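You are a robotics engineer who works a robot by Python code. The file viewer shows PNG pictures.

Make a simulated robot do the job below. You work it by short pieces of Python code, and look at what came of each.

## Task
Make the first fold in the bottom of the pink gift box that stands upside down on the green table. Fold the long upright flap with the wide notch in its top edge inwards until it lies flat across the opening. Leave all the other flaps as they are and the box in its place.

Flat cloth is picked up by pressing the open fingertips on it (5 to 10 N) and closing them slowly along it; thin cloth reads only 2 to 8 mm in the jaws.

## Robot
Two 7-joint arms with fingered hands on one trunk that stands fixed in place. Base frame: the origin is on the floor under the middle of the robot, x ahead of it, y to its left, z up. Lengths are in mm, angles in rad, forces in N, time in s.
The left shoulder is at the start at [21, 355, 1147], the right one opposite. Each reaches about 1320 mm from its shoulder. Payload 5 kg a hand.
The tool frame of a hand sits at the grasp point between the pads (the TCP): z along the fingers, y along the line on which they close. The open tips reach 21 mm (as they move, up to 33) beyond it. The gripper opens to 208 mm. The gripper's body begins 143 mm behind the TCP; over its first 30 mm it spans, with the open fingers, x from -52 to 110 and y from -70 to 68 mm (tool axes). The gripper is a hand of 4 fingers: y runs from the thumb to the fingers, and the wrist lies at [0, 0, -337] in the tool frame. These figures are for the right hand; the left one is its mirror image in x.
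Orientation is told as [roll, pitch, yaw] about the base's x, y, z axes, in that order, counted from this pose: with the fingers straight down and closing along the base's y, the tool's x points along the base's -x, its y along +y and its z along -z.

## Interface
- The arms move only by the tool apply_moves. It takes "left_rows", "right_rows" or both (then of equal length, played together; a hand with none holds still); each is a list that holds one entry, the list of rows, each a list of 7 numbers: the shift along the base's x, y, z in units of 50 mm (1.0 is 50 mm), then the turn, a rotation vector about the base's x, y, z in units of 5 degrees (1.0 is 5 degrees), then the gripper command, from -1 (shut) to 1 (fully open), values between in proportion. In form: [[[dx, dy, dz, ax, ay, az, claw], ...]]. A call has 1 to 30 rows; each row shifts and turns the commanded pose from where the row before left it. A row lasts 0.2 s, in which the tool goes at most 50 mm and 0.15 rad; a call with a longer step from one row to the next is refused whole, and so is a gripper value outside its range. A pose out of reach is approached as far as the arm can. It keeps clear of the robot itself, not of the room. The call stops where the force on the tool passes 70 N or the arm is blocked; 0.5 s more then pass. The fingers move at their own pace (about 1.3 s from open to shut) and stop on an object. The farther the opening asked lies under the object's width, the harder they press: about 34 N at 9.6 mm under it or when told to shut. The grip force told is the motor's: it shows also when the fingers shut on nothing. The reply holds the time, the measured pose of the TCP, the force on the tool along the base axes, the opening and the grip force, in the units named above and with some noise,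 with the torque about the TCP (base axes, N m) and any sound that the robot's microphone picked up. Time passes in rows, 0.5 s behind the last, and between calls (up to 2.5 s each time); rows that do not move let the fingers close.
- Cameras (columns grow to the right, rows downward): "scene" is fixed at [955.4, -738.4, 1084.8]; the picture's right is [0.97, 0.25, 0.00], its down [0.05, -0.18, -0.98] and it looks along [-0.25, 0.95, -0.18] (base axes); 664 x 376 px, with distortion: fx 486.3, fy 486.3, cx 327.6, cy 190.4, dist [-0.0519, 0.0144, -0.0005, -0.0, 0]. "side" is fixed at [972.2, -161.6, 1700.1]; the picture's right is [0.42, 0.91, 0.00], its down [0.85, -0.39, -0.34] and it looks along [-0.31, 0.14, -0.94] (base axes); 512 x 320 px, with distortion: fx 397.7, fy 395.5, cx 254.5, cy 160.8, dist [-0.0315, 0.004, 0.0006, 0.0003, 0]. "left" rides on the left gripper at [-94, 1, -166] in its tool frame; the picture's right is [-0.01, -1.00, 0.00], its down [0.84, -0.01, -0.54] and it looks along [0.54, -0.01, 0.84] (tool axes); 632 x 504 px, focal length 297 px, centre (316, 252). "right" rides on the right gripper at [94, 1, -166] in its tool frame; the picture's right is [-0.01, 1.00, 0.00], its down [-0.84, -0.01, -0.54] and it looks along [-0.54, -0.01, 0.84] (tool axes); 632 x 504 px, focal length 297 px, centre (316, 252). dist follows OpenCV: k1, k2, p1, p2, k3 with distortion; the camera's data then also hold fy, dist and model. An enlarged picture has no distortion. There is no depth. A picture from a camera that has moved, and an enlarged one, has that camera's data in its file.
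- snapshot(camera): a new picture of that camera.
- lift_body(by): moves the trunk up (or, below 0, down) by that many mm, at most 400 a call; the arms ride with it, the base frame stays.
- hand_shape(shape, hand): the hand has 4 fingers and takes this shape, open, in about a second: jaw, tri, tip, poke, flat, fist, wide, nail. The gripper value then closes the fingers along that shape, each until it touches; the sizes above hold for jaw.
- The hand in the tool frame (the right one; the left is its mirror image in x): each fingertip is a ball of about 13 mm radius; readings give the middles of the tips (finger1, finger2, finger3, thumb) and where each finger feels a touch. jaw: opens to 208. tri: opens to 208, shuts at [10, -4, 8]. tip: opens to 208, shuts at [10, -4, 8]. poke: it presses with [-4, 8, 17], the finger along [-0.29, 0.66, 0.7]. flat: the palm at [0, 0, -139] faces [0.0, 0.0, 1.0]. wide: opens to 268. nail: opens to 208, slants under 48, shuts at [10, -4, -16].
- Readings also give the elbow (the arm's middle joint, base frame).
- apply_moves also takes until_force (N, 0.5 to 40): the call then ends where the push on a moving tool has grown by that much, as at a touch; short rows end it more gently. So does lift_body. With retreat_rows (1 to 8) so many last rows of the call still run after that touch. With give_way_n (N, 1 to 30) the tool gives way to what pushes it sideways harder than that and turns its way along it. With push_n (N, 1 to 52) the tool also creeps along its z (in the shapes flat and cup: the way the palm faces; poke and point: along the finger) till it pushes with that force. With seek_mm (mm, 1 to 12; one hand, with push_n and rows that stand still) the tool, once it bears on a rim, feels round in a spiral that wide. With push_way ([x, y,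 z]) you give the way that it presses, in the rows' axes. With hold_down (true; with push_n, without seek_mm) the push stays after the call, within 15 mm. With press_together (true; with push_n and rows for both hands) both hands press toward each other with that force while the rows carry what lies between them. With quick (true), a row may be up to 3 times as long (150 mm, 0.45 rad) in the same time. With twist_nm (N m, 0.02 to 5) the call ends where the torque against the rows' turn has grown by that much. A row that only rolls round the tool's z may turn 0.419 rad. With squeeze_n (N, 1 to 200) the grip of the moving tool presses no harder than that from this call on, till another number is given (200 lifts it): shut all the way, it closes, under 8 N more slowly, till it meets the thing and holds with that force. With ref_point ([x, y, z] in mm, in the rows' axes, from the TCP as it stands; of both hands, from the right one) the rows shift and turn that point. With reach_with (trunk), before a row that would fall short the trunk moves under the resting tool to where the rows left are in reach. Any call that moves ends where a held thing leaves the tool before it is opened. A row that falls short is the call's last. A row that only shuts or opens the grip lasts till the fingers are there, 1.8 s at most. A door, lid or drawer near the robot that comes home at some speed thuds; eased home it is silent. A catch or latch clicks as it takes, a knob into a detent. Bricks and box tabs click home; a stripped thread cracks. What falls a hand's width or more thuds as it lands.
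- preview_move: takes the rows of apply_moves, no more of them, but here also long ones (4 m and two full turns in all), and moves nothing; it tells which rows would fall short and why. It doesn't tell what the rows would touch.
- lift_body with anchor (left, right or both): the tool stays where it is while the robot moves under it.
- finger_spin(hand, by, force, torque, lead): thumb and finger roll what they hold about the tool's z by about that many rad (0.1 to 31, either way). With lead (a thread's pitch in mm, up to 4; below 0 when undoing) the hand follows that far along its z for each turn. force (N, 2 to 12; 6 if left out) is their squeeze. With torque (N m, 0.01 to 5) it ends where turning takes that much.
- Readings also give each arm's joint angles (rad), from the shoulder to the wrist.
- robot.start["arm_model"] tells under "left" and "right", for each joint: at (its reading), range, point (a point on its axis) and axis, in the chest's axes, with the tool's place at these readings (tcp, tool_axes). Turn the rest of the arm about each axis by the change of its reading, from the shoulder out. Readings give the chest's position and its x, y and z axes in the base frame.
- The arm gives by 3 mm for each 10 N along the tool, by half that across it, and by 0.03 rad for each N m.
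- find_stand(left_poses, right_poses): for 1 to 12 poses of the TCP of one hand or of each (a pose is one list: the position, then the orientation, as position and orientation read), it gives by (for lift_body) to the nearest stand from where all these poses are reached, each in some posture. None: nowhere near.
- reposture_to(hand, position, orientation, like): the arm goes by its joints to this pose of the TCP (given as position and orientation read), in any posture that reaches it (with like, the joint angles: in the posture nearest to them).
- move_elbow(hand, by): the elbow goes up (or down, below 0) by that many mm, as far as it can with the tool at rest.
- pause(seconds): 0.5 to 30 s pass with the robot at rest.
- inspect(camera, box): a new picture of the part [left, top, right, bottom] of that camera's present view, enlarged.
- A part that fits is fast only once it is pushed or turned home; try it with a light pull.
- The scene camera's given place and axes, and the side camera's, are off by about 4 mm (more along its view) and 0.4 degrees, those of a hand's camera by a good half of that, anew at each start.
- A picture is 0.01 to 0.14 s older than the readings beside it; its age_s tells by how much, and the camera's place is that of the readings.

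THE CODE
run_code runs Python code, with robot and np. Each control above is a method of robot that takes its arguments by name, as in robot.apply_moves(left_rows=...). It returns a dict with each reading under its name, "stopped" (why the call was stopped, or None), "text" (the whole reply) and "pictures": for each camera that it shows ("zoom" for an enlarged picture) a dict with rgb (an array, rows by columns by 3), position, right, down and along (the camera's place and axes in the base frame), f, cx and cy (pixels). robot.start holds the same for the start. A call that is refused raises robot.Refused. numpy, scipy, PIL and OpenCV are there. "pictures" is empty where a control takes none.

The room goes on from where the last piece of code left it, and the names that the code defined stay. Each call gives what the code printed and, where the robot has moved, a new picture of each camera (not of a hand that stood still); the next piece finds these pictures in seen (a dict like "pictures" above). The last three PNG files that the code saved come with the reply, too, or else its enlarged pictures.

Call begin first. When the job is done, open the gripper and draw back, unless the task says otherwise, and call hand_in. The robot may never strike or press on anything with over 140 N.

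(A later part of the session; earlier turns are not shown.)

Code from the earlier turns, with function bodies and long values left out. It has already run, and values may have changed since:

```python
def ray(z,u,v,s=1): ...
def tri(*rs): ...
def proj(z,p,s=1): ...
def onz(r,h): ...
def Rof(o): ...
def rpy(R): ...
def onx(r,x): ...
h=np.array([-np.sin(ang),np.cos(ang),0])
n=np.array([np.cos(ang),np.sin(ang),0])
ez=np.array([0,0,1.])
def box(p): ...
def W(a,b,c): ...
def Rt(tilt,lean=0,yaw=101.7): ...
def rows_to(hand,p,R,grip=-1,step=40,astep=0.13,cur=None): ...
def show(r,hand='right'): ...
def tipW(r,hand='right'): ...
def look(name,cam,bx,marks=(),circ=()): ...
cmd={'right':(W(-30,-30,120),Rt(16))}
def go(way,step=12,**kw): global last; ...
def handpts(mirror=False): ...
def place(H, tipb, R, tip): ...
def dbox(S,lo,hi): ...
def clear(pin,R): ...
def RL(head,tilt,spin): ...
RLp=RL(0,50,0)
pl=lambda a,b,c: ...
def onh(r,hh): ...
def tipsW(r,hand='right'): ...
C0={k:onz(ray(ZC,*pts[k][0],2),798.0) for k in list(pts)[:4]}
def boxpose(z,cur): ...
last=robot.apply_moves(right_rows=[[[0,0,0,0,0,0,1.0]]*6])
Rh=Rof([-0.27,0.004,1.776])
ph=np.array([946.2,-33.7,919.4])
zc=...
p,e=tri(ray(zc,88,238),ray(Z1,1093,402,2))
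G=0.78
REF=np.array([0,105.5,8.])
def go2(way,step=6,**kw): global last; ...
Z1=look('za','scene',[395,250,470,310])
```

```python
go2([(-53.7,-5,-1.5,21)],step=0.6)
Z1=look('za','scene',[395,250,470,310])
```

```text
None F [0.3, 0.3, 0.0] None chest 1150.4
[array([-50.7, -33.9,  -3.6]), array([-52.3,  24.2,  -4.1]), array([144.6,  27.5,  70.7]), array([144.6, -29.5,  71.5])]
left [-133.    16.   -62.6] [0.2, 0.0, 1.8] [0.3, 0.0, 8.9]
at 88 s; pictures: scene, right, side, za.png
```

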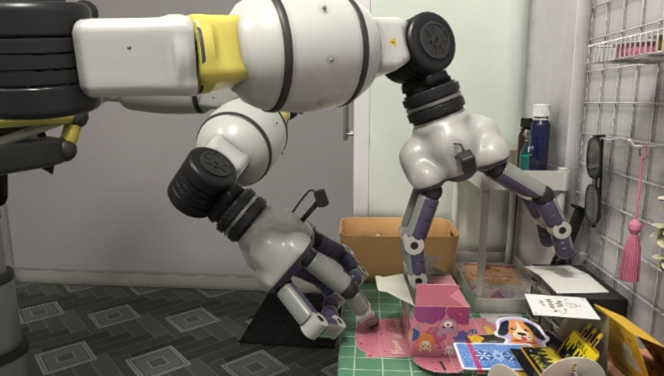

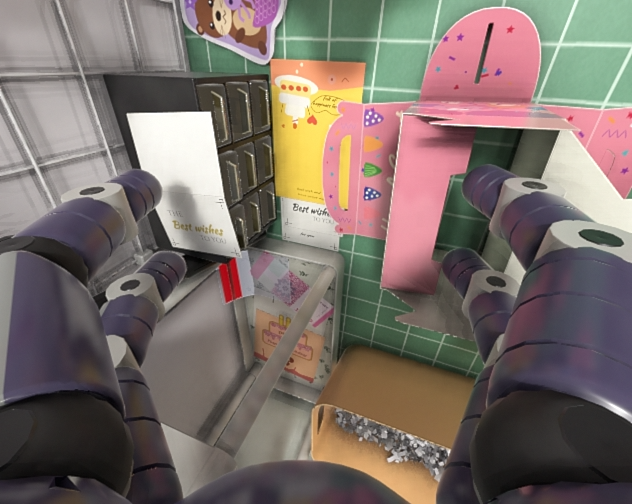

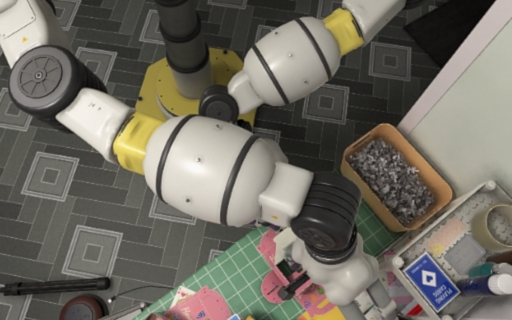

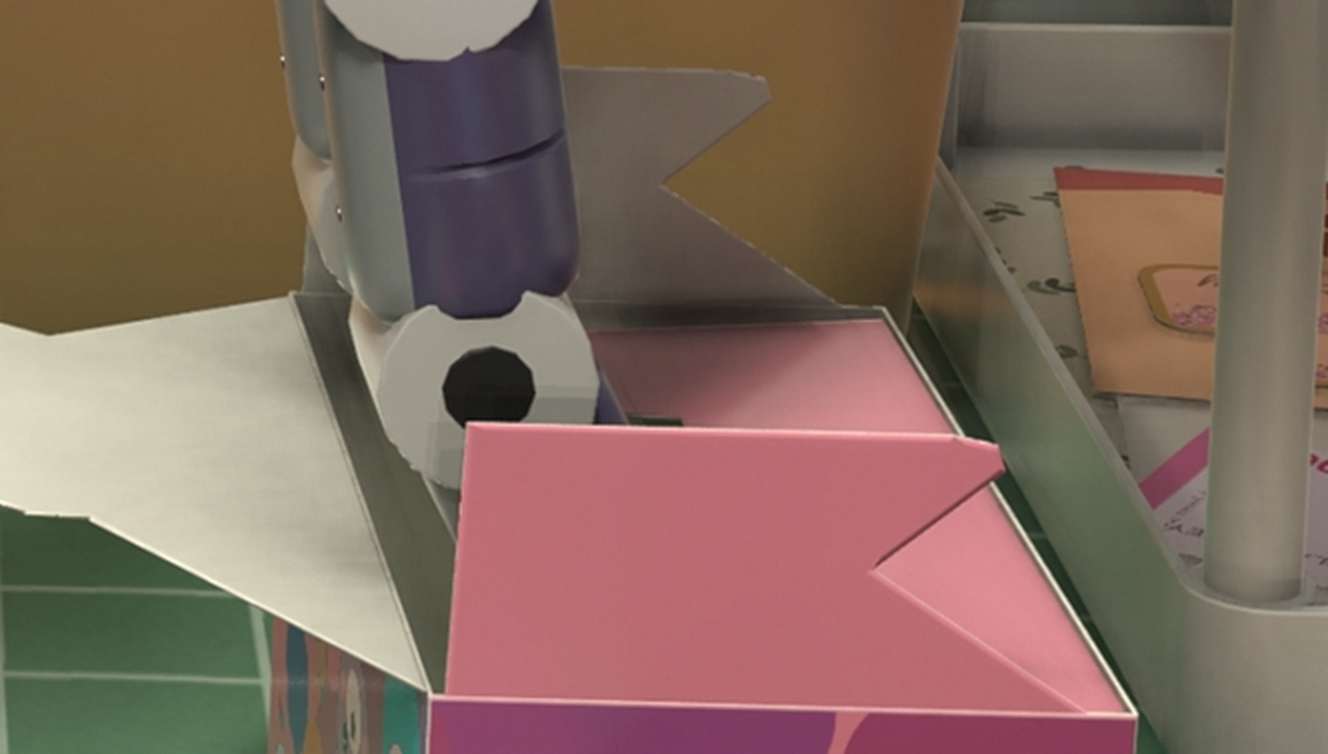

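```python
go2([(-56,-6,-2,21),(-55.5,-6,-7,21),(-51.5,-6,-11,21)],step=1.0)
Z2=look('zb','right',[370,90,600,330])
go2([(-51,-6,-6.5,21)],step=0.6)
Z1=look('za','scene',[395,250,470,310])
```

```text
None F [0.3, 1.0, -0.6] None chest 1150.4
[array([-49.8, -35.3, -13.6]), array([-51.4,  22.8, -14.1]), array([145.4,  26.1,  61.2]), array([145.4, -30.9,  61.9])]
left [-133.2   15.7  -61. ] [0.6, 0.0, 2.7] [-0.5, -0.3, 7.9]
None F [0.3, -0.7, -0.4] None chest 1150.4
[array([-48.2, -35. ,  -7.4]), array([-49.8,  23.1,  -7.9]), array([147. ,  26.4,  67.4]), array([147. , -30.6,  68.1])]
left [-133.2   16.7  -61.2] [-1.1, 0.2, 3.2] [-1.2, 1.0, 7.9]
at 93 s; pictures: scene, right, side, zb.png, za.png
```

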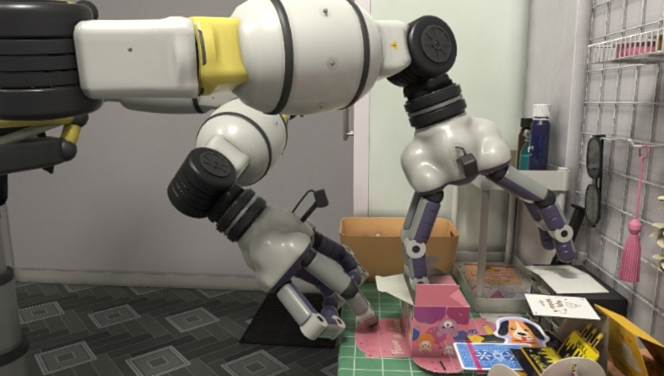

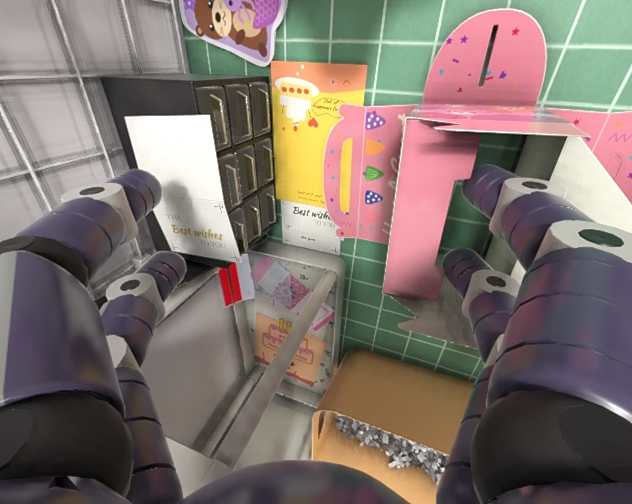

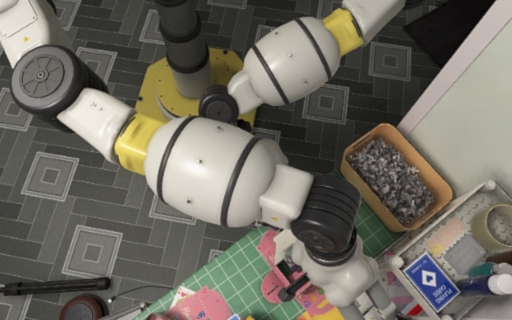

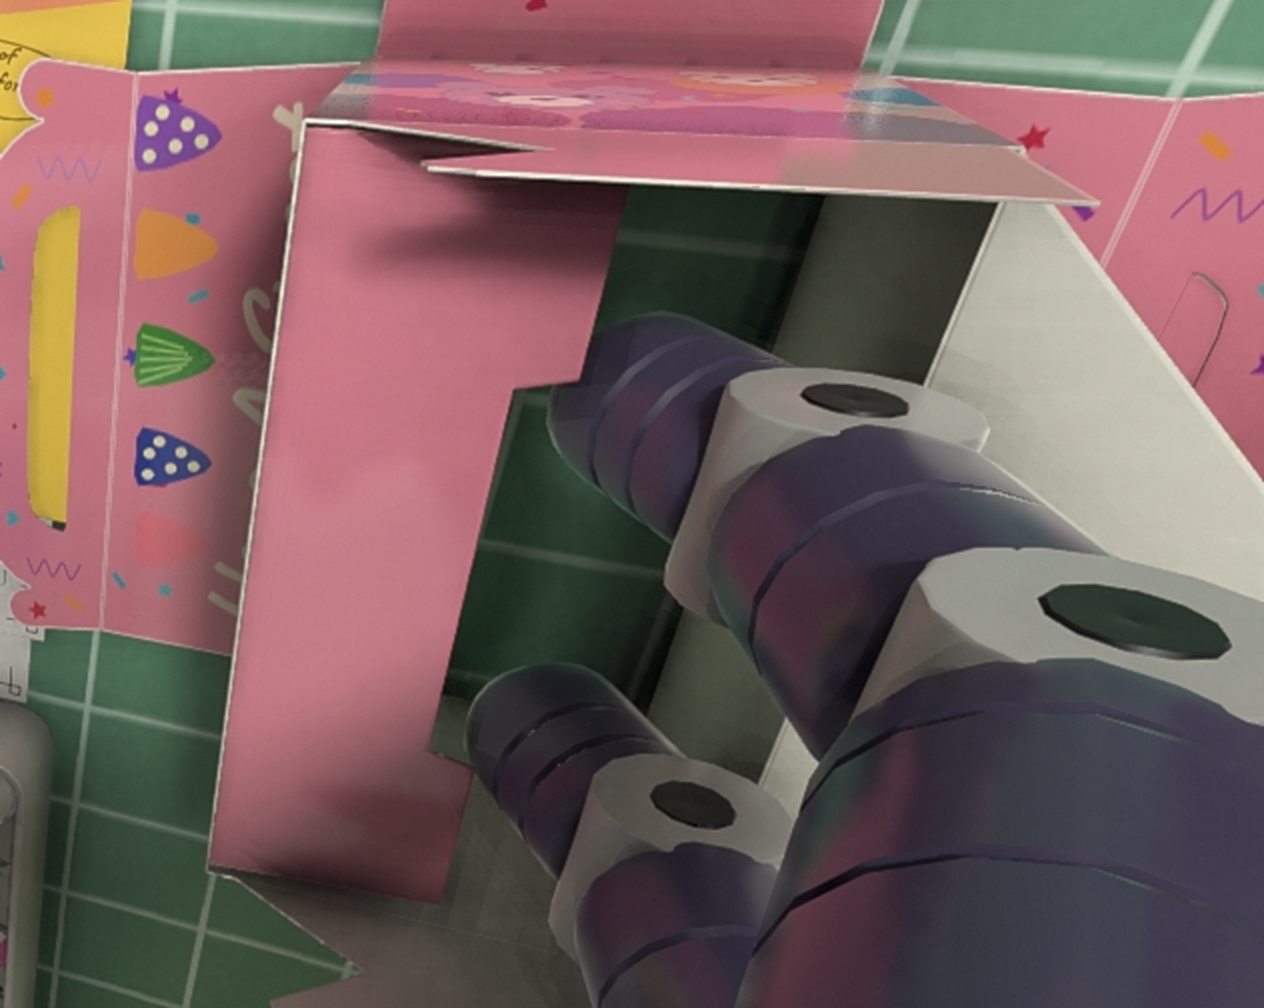

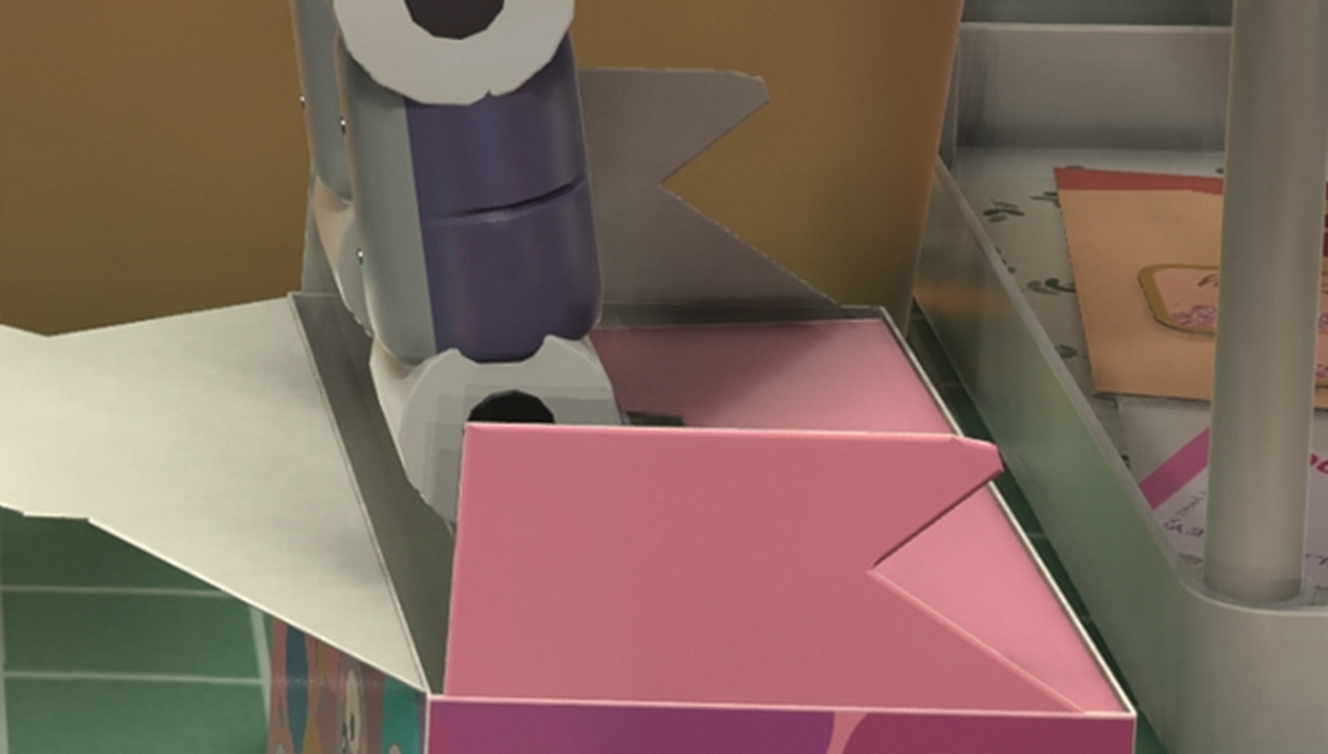

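```python
go2([(-50.5,-6,-3.7,21)],step=0.5)
Z1=look('za','scene',[395,250,470,310])
```

```text
None F [-0.2, 0.2, 0.3] None chest 1150.4
[array([-48.3, -36.4,  -6.3]), array([-49.9,  21.7,  -6.8]), array([147.1,  24.9,  68. ]), array([147.1, -32.1,  68.8])]
left [-133.2   15.6  -61.5] [-1.2, 0.2, 2.7] [-0.1, -0.3, 8.5]
at 95 s; pictures: scene, side, za.png
```

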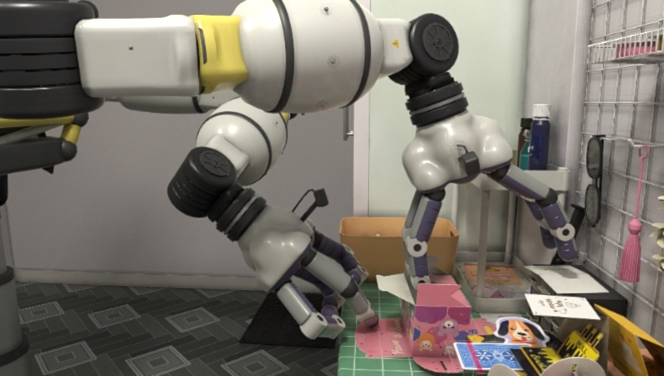

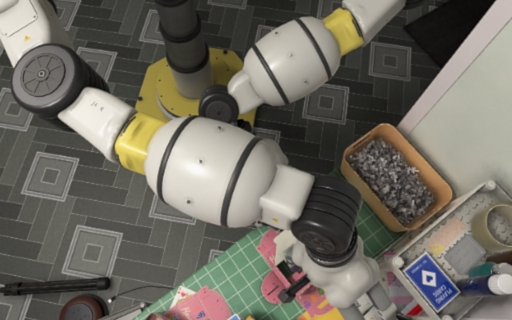

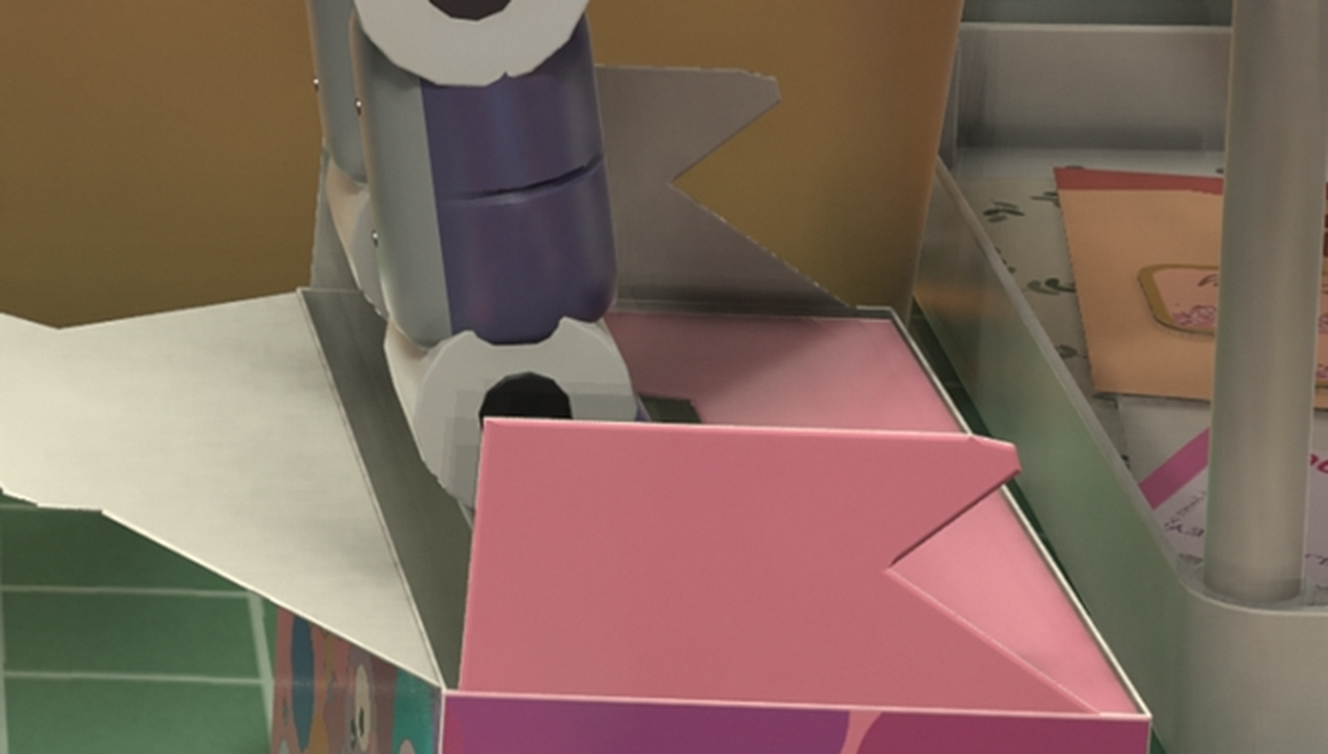

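```python
go2([(-56,-6,-3.7,21),(-59,-6,8,21)],step=1.5)
go2([(-62,-6,30,21),(-85,-6,90,20)],step=5)
Z1=look('za','scene',[395,250,470,310])
Z2=look('zb','scene',[345,235,490,376],marks=list(C0.values()))
```

```text
None F [-0.1, -0.2, -0.3] None chest 1150.5
[array([-54.7, -37.4,   7.1]), array([-56.3,  20.7,   6.6]), array([140.5,  23.9,  81.9]), array([140.5, -33.1,  82.6])]
left [-134.1   17.2  -62.1] [-1.8, -0.2, 2.4] [0.2, 1.4, 8.2]
None F [0.3, -0.3, -0.4] None chest 1150.9
[array([-81.3, -35. ,  87.1]), array([-82.7,  23.1,  86.5]), array([115.3,  25.8, 158.4]), array([115.2, -31.2, 159.2])]
left [-133.4   16.9  -62.3] [-0.3, 0.3, 2.7] [-0.1, 0.2, 8.8]
at 102 s; pictures: scene, right, side, za.png, zb.png
```

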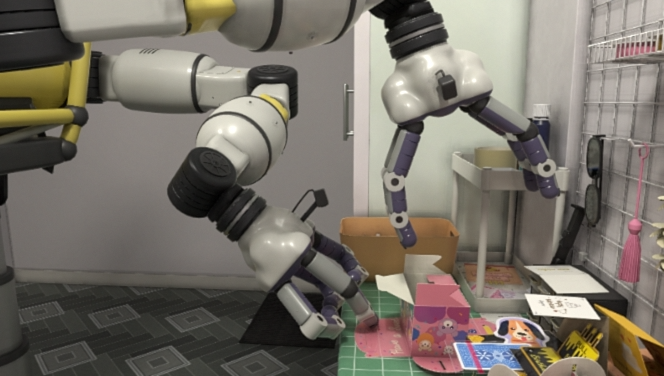

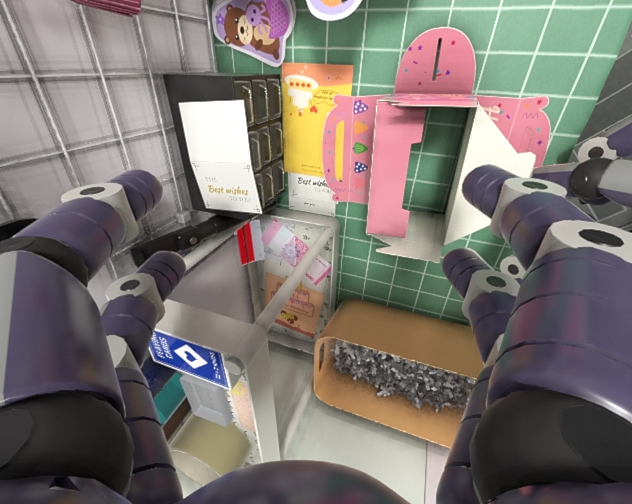

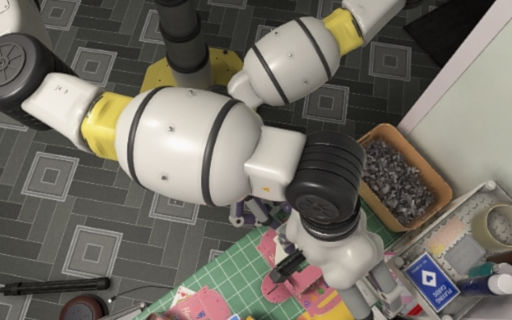

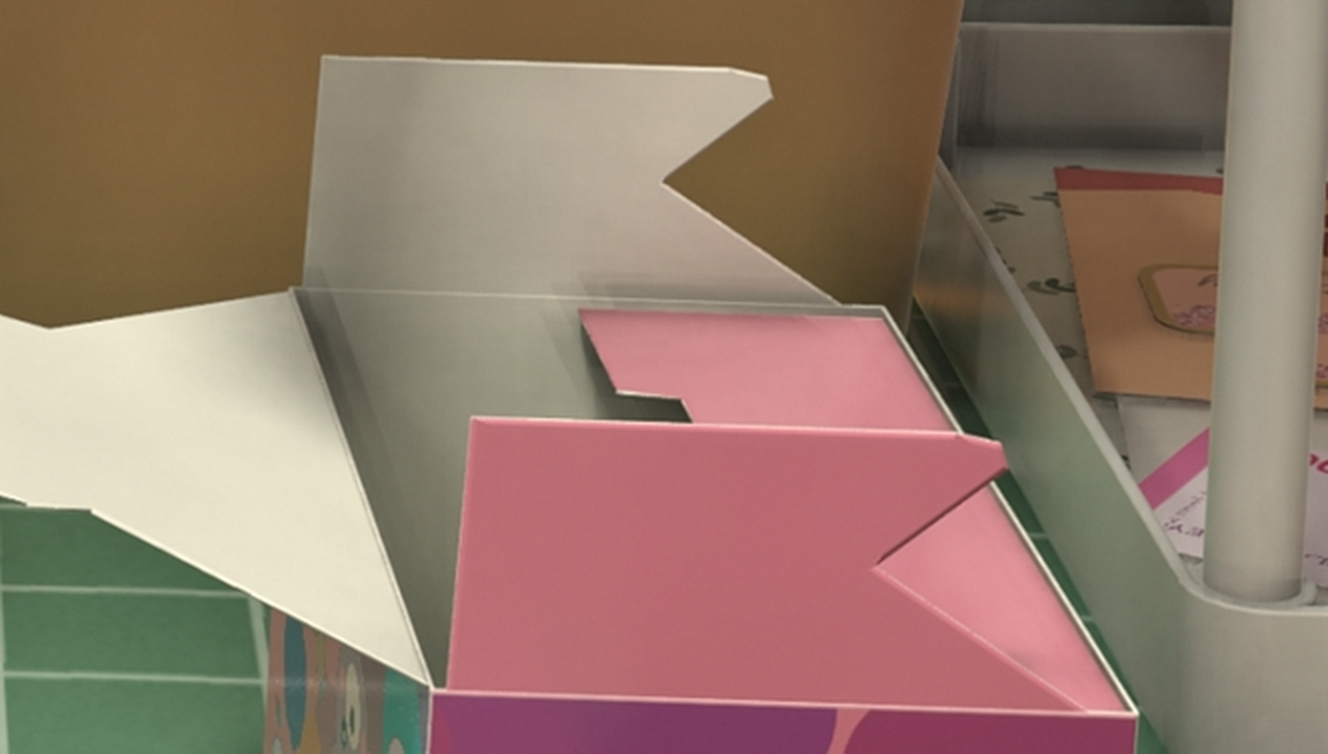

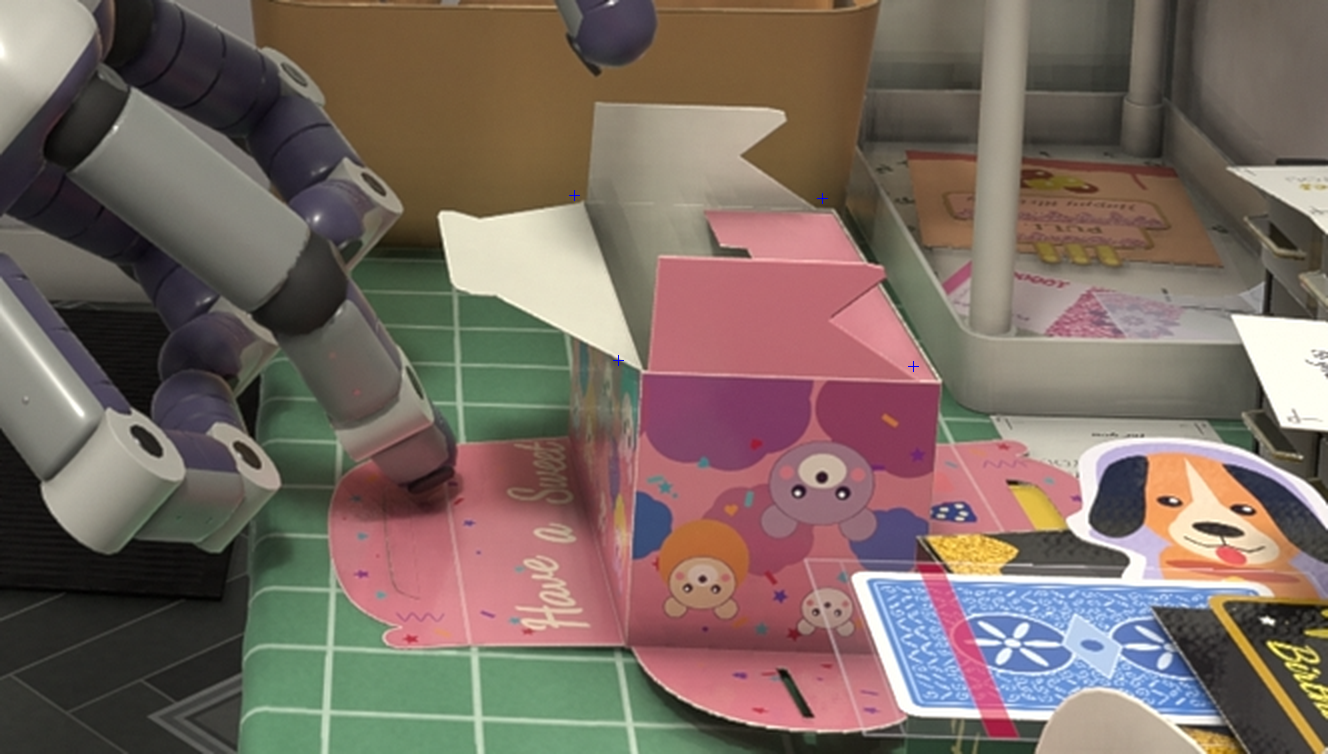

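```python
rows=[[0,0,1.5/50,0,0,0,-1]]*8
d=(-45*n+10*ez)/8/50
rows+=[[float(d[0]),float(d[1]),float(d[2]),0,0,0,-1]]*8
last=robot.apply_moves(left_rows=[rows]);show(last,'left')
Z1=look('za','scene',[390,245,475,320],marks=list(C0.values()))
Z2=look('zb','scene',[345,235,490,376],marks=list(C0.values()))
```

```text
stopped None | pos [788.2, -18.6, 763.5] ori [-0.001, -0.872, 0.207] F [-1.0, 0.7, 0.7] tips [[-29.1, 17.9, -52.7], [29.2, 16.8, -53.2], [29.0, -18.0, -53.2], [-0.1, 0.2, 8.8]]
 tip in box frame [-175.7   17.   -41.4]
at 106 s; pictures: scene, left, side, za.png, zb.png
```

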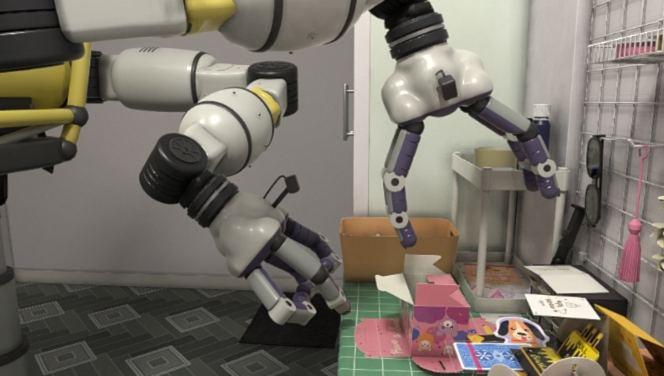

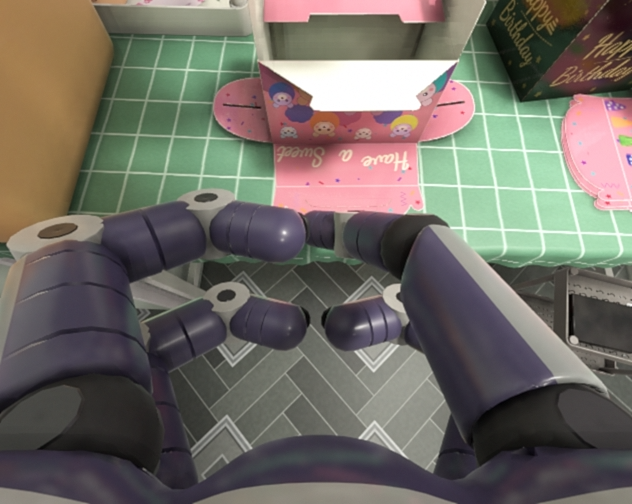

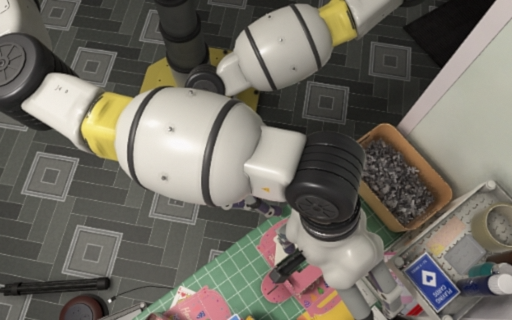

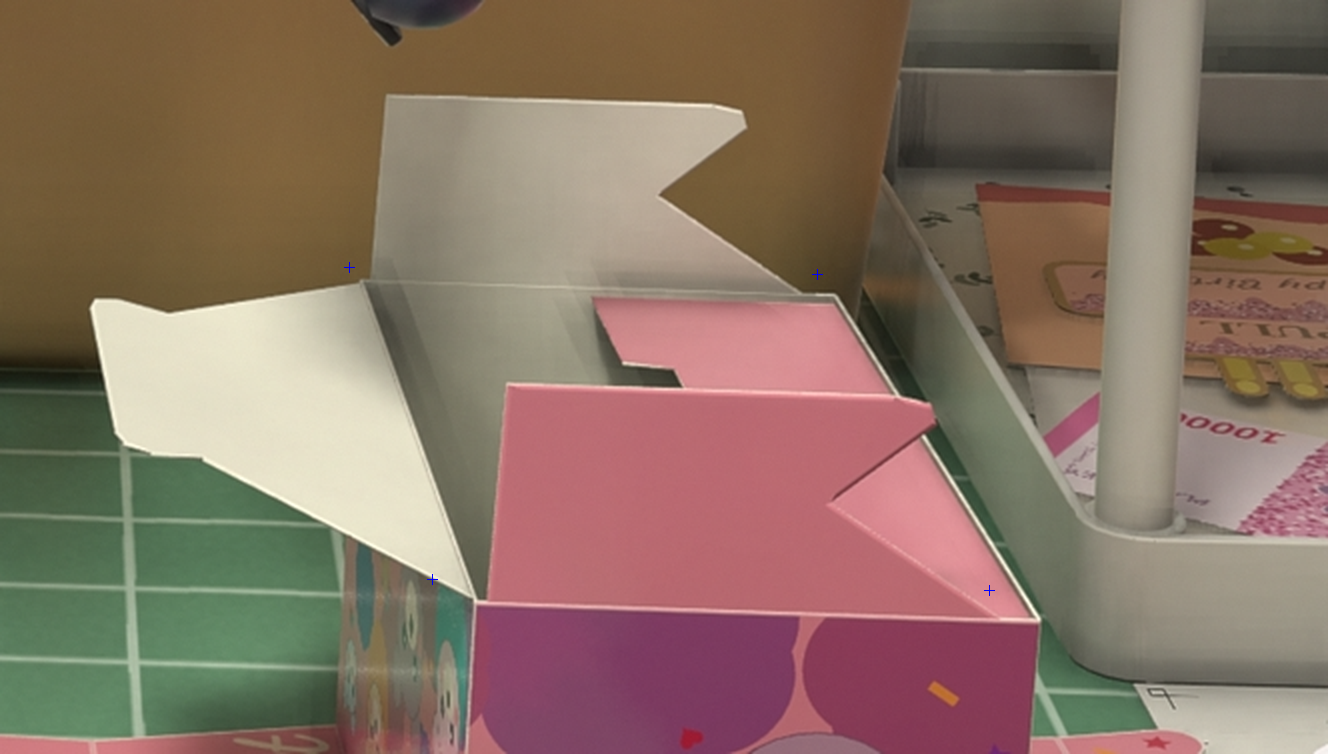

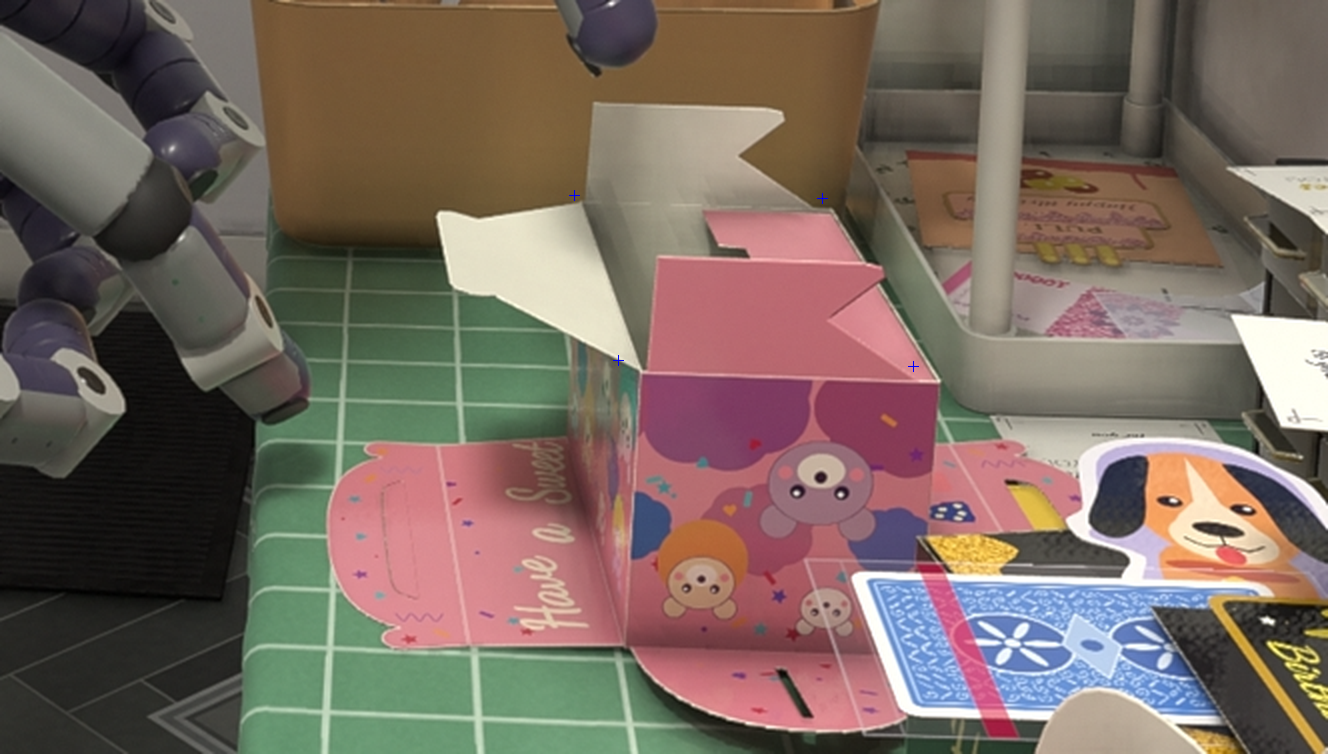

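```python
print(boxpose(Z1,{'fl':(362,280),'nl':(474,600),'nr':(1038,620),'fr':(834,296)}))
p,R=cmd['right']
pa=p-45*n+55*ez-20*h
pb=np.array([760,-330,1030.])
rows=rows_to('right',pa,R,grip=G,cur=(p,R),step=15)+rows_to('right',pb,R,grip=G,cur=(pa,R),step=25)
print(robot.preview_move(right_rows=[rows])['text'])
last=robot.apply_moves(right_rows=[rows]);show(last)
cmd['right']=(pb,R)
pL=W(-230,-6,25)
rows=rows_to('left',pL,RLp,step=12)
last=robot.apply_moves(left_rows=[rows]);show(last,'left')
last=robot.hand_shape(shape="jaw",hand="left")
GL=0.55
last=robot.apply_moves(left_rows=[[[0,0,0,0,0,0,GL]]*5]);print(last['left_fingertips'],last['left_finger_gap'])
Z2=look('zb','left',[150,0,632,300])
Z1=look('za','scene',[345,235,560,376])
```

```text
(array([-37.6,  -5. ]), np.float64(1.3748657190550957))
every row is in reach
right fingertips at the last pose, as now bent (base frame): [[677.0, -379.0, 985.0], [663.0, -323.0, 984.0], [856.0, -279.0, 1056.0], [869.0, -335.0, 1056.0]]
stopped None | pos [763.6, -328.5, 1028.1] ori [-0.357, 0.005, 1.793] F [0.0, -0.6, 0.2] tips [[28.8, 105.4, 8.5], [-29.3, 105.9, 8.4], [-28.3, -104.8, 8.4], [28.7, -103.9, 7.7]]
 tip in box frame [-168.9 -308.5  258. ]
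stopped None | pos [744.6, -51.1, 824.3] ori [-0.002, -0.87, 0.205] F [0.1, 0.5, 0.3] tips [[-29.1, 17.9, -52.7], [29.2, 16.8, -53.2], [29.0, -18.0, -53.2], [-0.1, 0.2, 8.8]]
 tip in box frame [-225.    -6.    19.4]
[[-29.3, 92.8, 7.6], [29.0, 92.6, 7.9], [28.9, -92.9, 8.3], [-28.6, -94.4, 7.9]] 158.2
at 115 s; pictures: scene, right, left, side, zb.png, za.png
```

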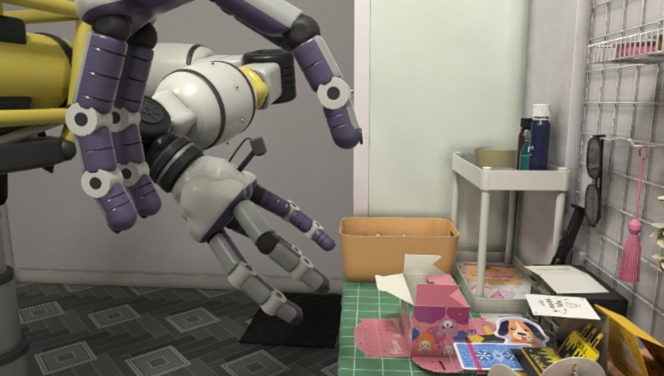

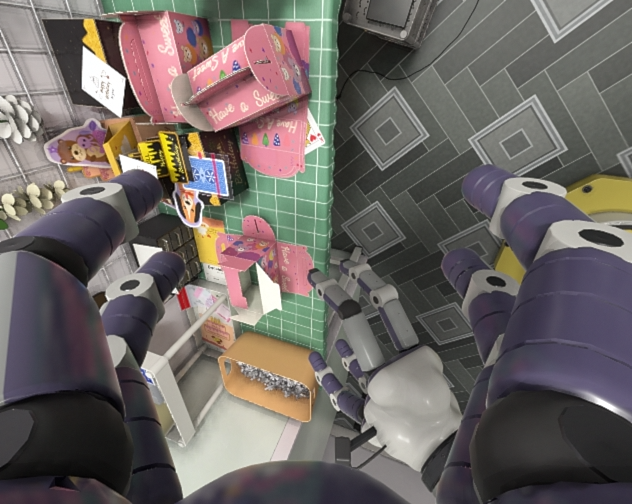

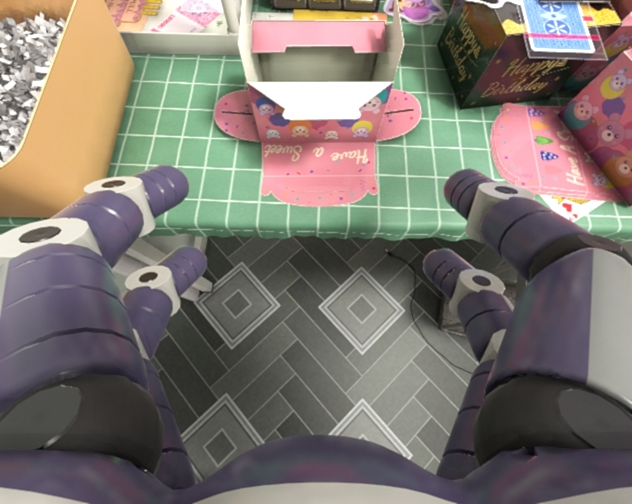

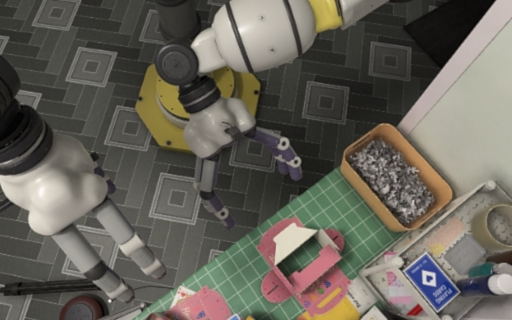

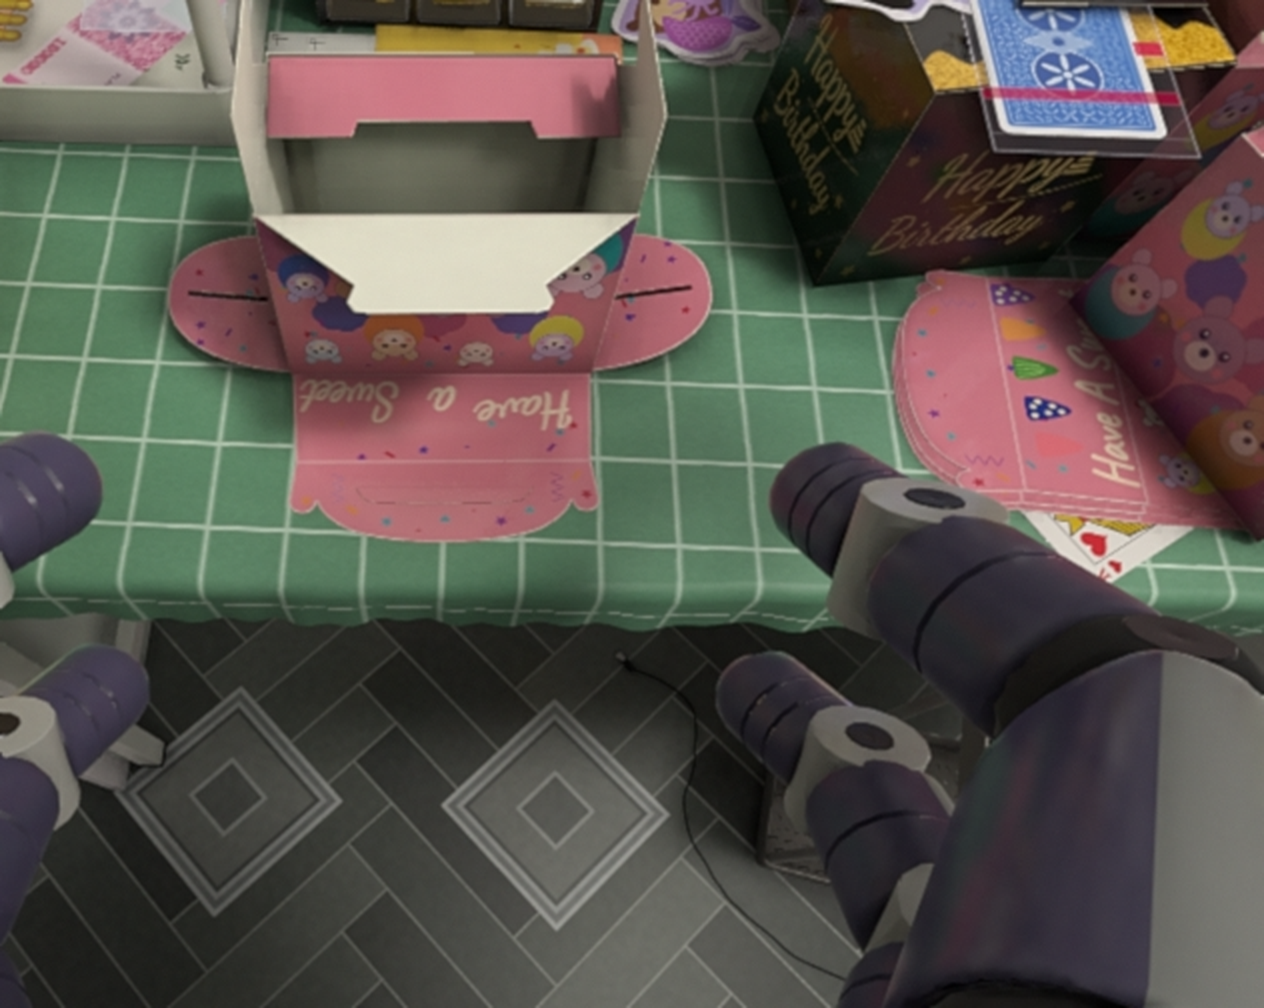

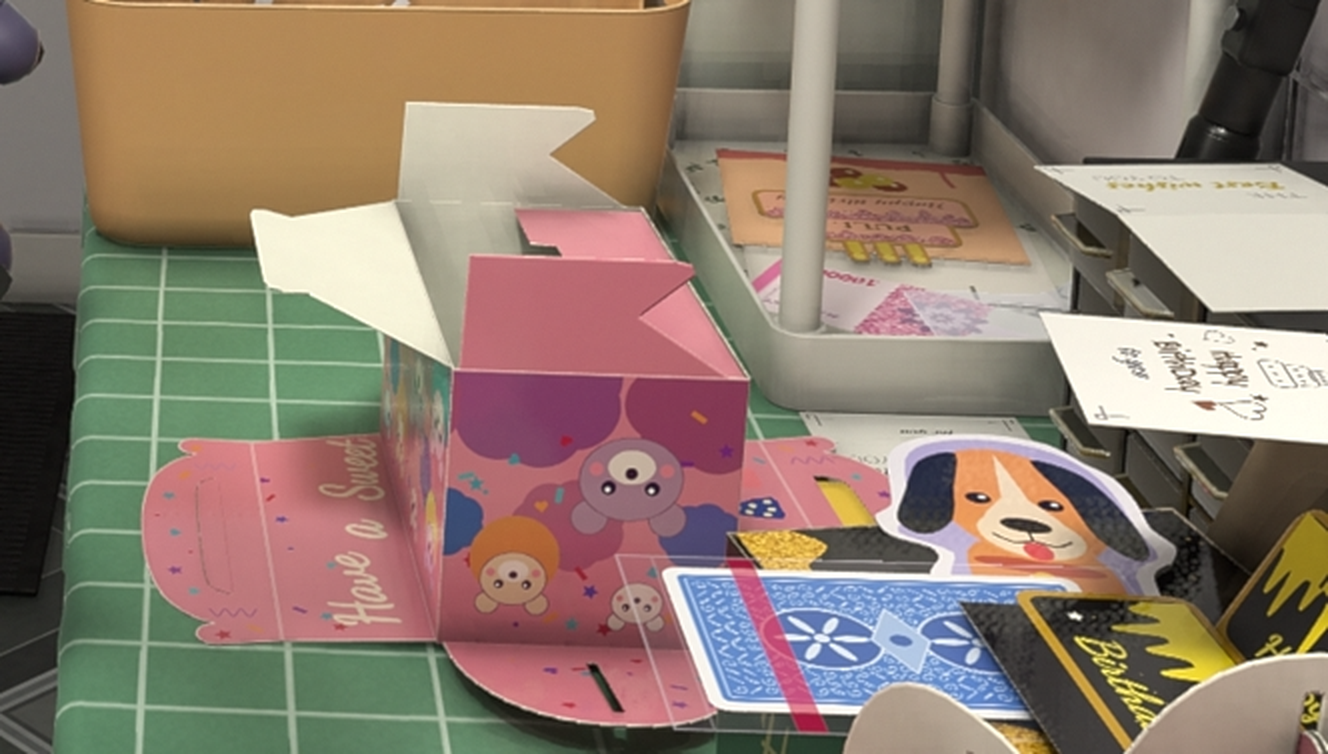

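```python
cmd['left']=(pL,RLp)
def goL(way,step=8,R=RLp,**kw):
    global last
    rows=[];cur=cmd['left']
    for w in way:
        p=W(*w);rows+=rows_to('left',p,R,grip=GL,cur=cur,step=step,astep=0.03);cur=(p,R)
    rows+=[[0,0,0,0,0,0,GL]]
    pv=robot.preview_move(left_rows=[rows])['text']
    if not pv.startswith('every row'): print(pv);return
    last=robot.apply_moves(left_rows=[rows],**kw)
    cmd['left']=cur if last['stopped'] is None else (np.array(last['left_position']),Rof(last['left_orientation']))
    print(last['stopped'],'F',last['left_contact_force'],last.get('left_touch'),last['left_elbow']);print([box(t) for t in tipsW(last,'left')])
goL([(-130,-6,10)],step=10)
goL([(-85,-6,-5),(-46,-6,-26)],step=4,until_force=3)
Z2=look('zb','left',[110,60,530,340])
Z1=look('za','scene',[330,215,500,376])
```

```text
None F [0.2, 0.5, 0.1] None [529.1, 372.2, 1133.9]
[array([-107.1,   87.7,   28.1]), array([-144.5,   87.5,  -16.6]), array([-143.8,  -98. ,  -16.9]), array([-107. ,  -99.5,   27.3])]
None F [0.7, 0.9, 0.2] None [529.3, 368.3, 1112.9]
[array([-21.6,  87.5,  -8. ]), array([-58.9,  87.2, -52.7]), array([-58.3, -98.3, -53. ]), array([-21.5, -99.7,  -8.8])]
at 123 s; pictures: scene, left, side, zb.png, za.png
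```

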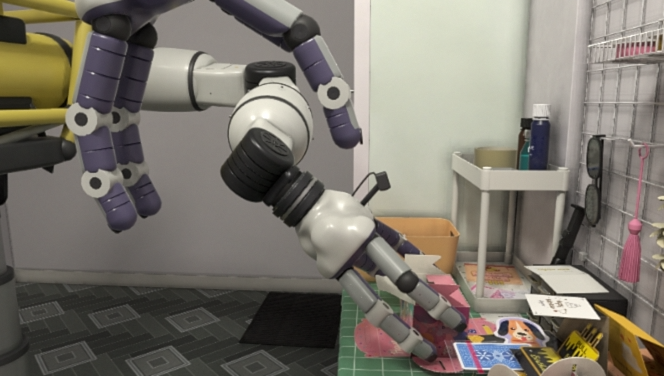

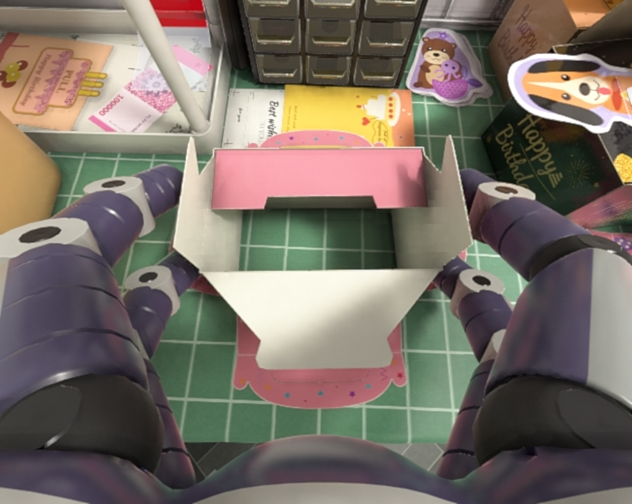

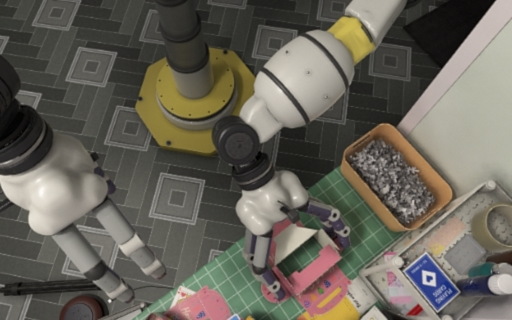

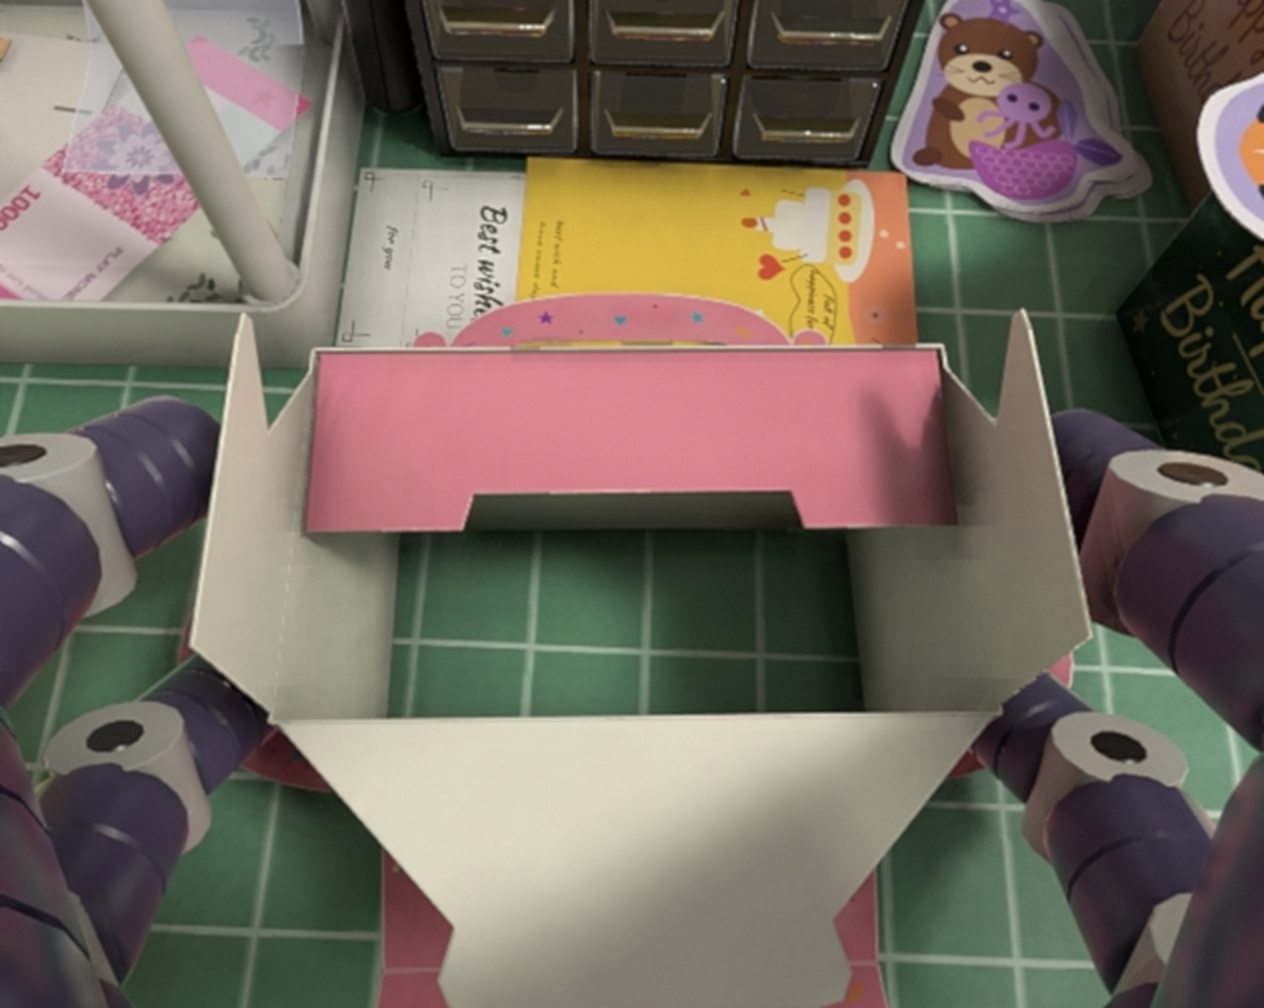

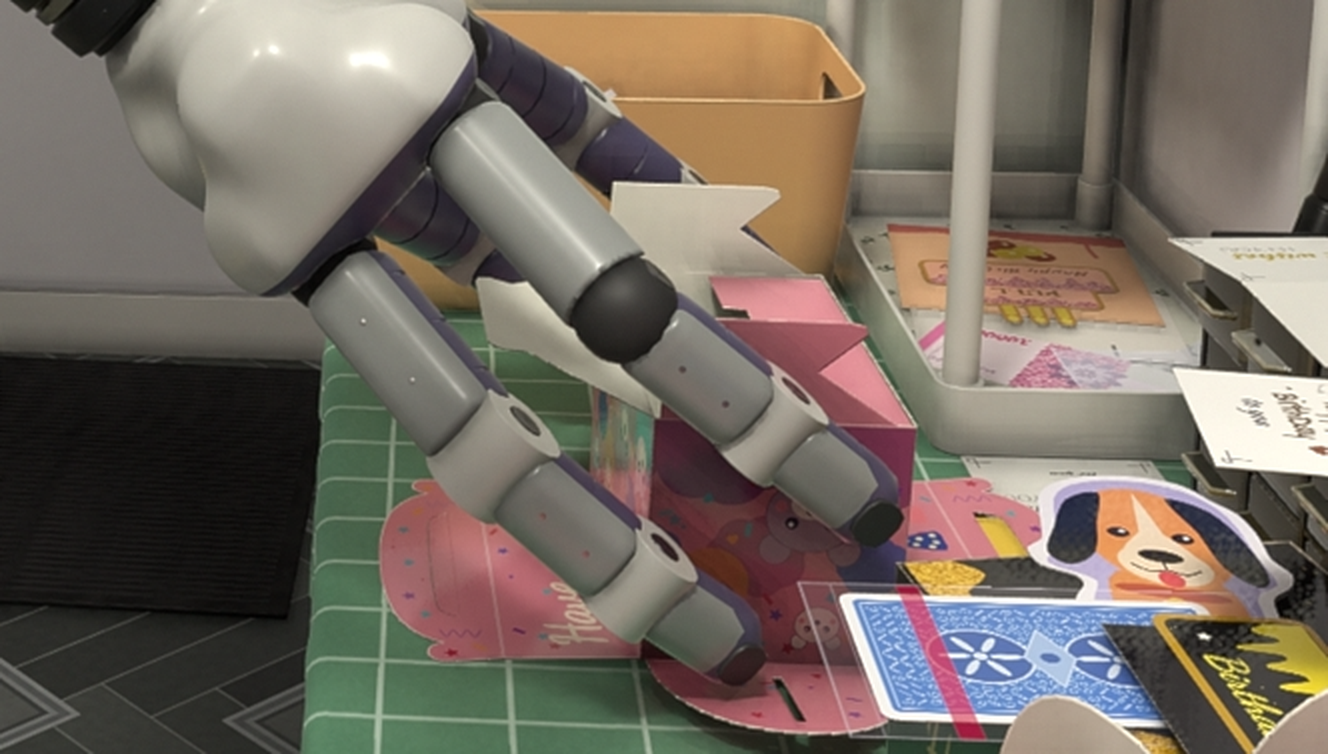

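```python
goL([(-46,3,-28)],step=2)
goL([(-47,11,-28)],step=0.8)
Z1=look('za','scene',[390,245,475,320],marks=list(C0.values()))
Z2=look('zb','left',[110,60,530,340])
```

```text
None F [0.1, 0.5, 0.8] None [532.0, 374.5, 1114.6]
[array([-22.7,  96.4, -11.8]), array([-59.9,  96.1, -56.7]), array([-59.4, -89.4, -56.7]), array([-22.7, -90.8, -12.4])]
None F [0.5, -0.5, -0.1] None [531.0, 383.8, 1112.6]
[array([-23.7, 103.7, -10.8]), array([-61. , 103.4, -55.7]), array([-60.4, -82.1, -55.7]), array([-23.8, -83.5, -11.4])]
at 127 s; pictures: scene, left, side, za.png, zb.png
```

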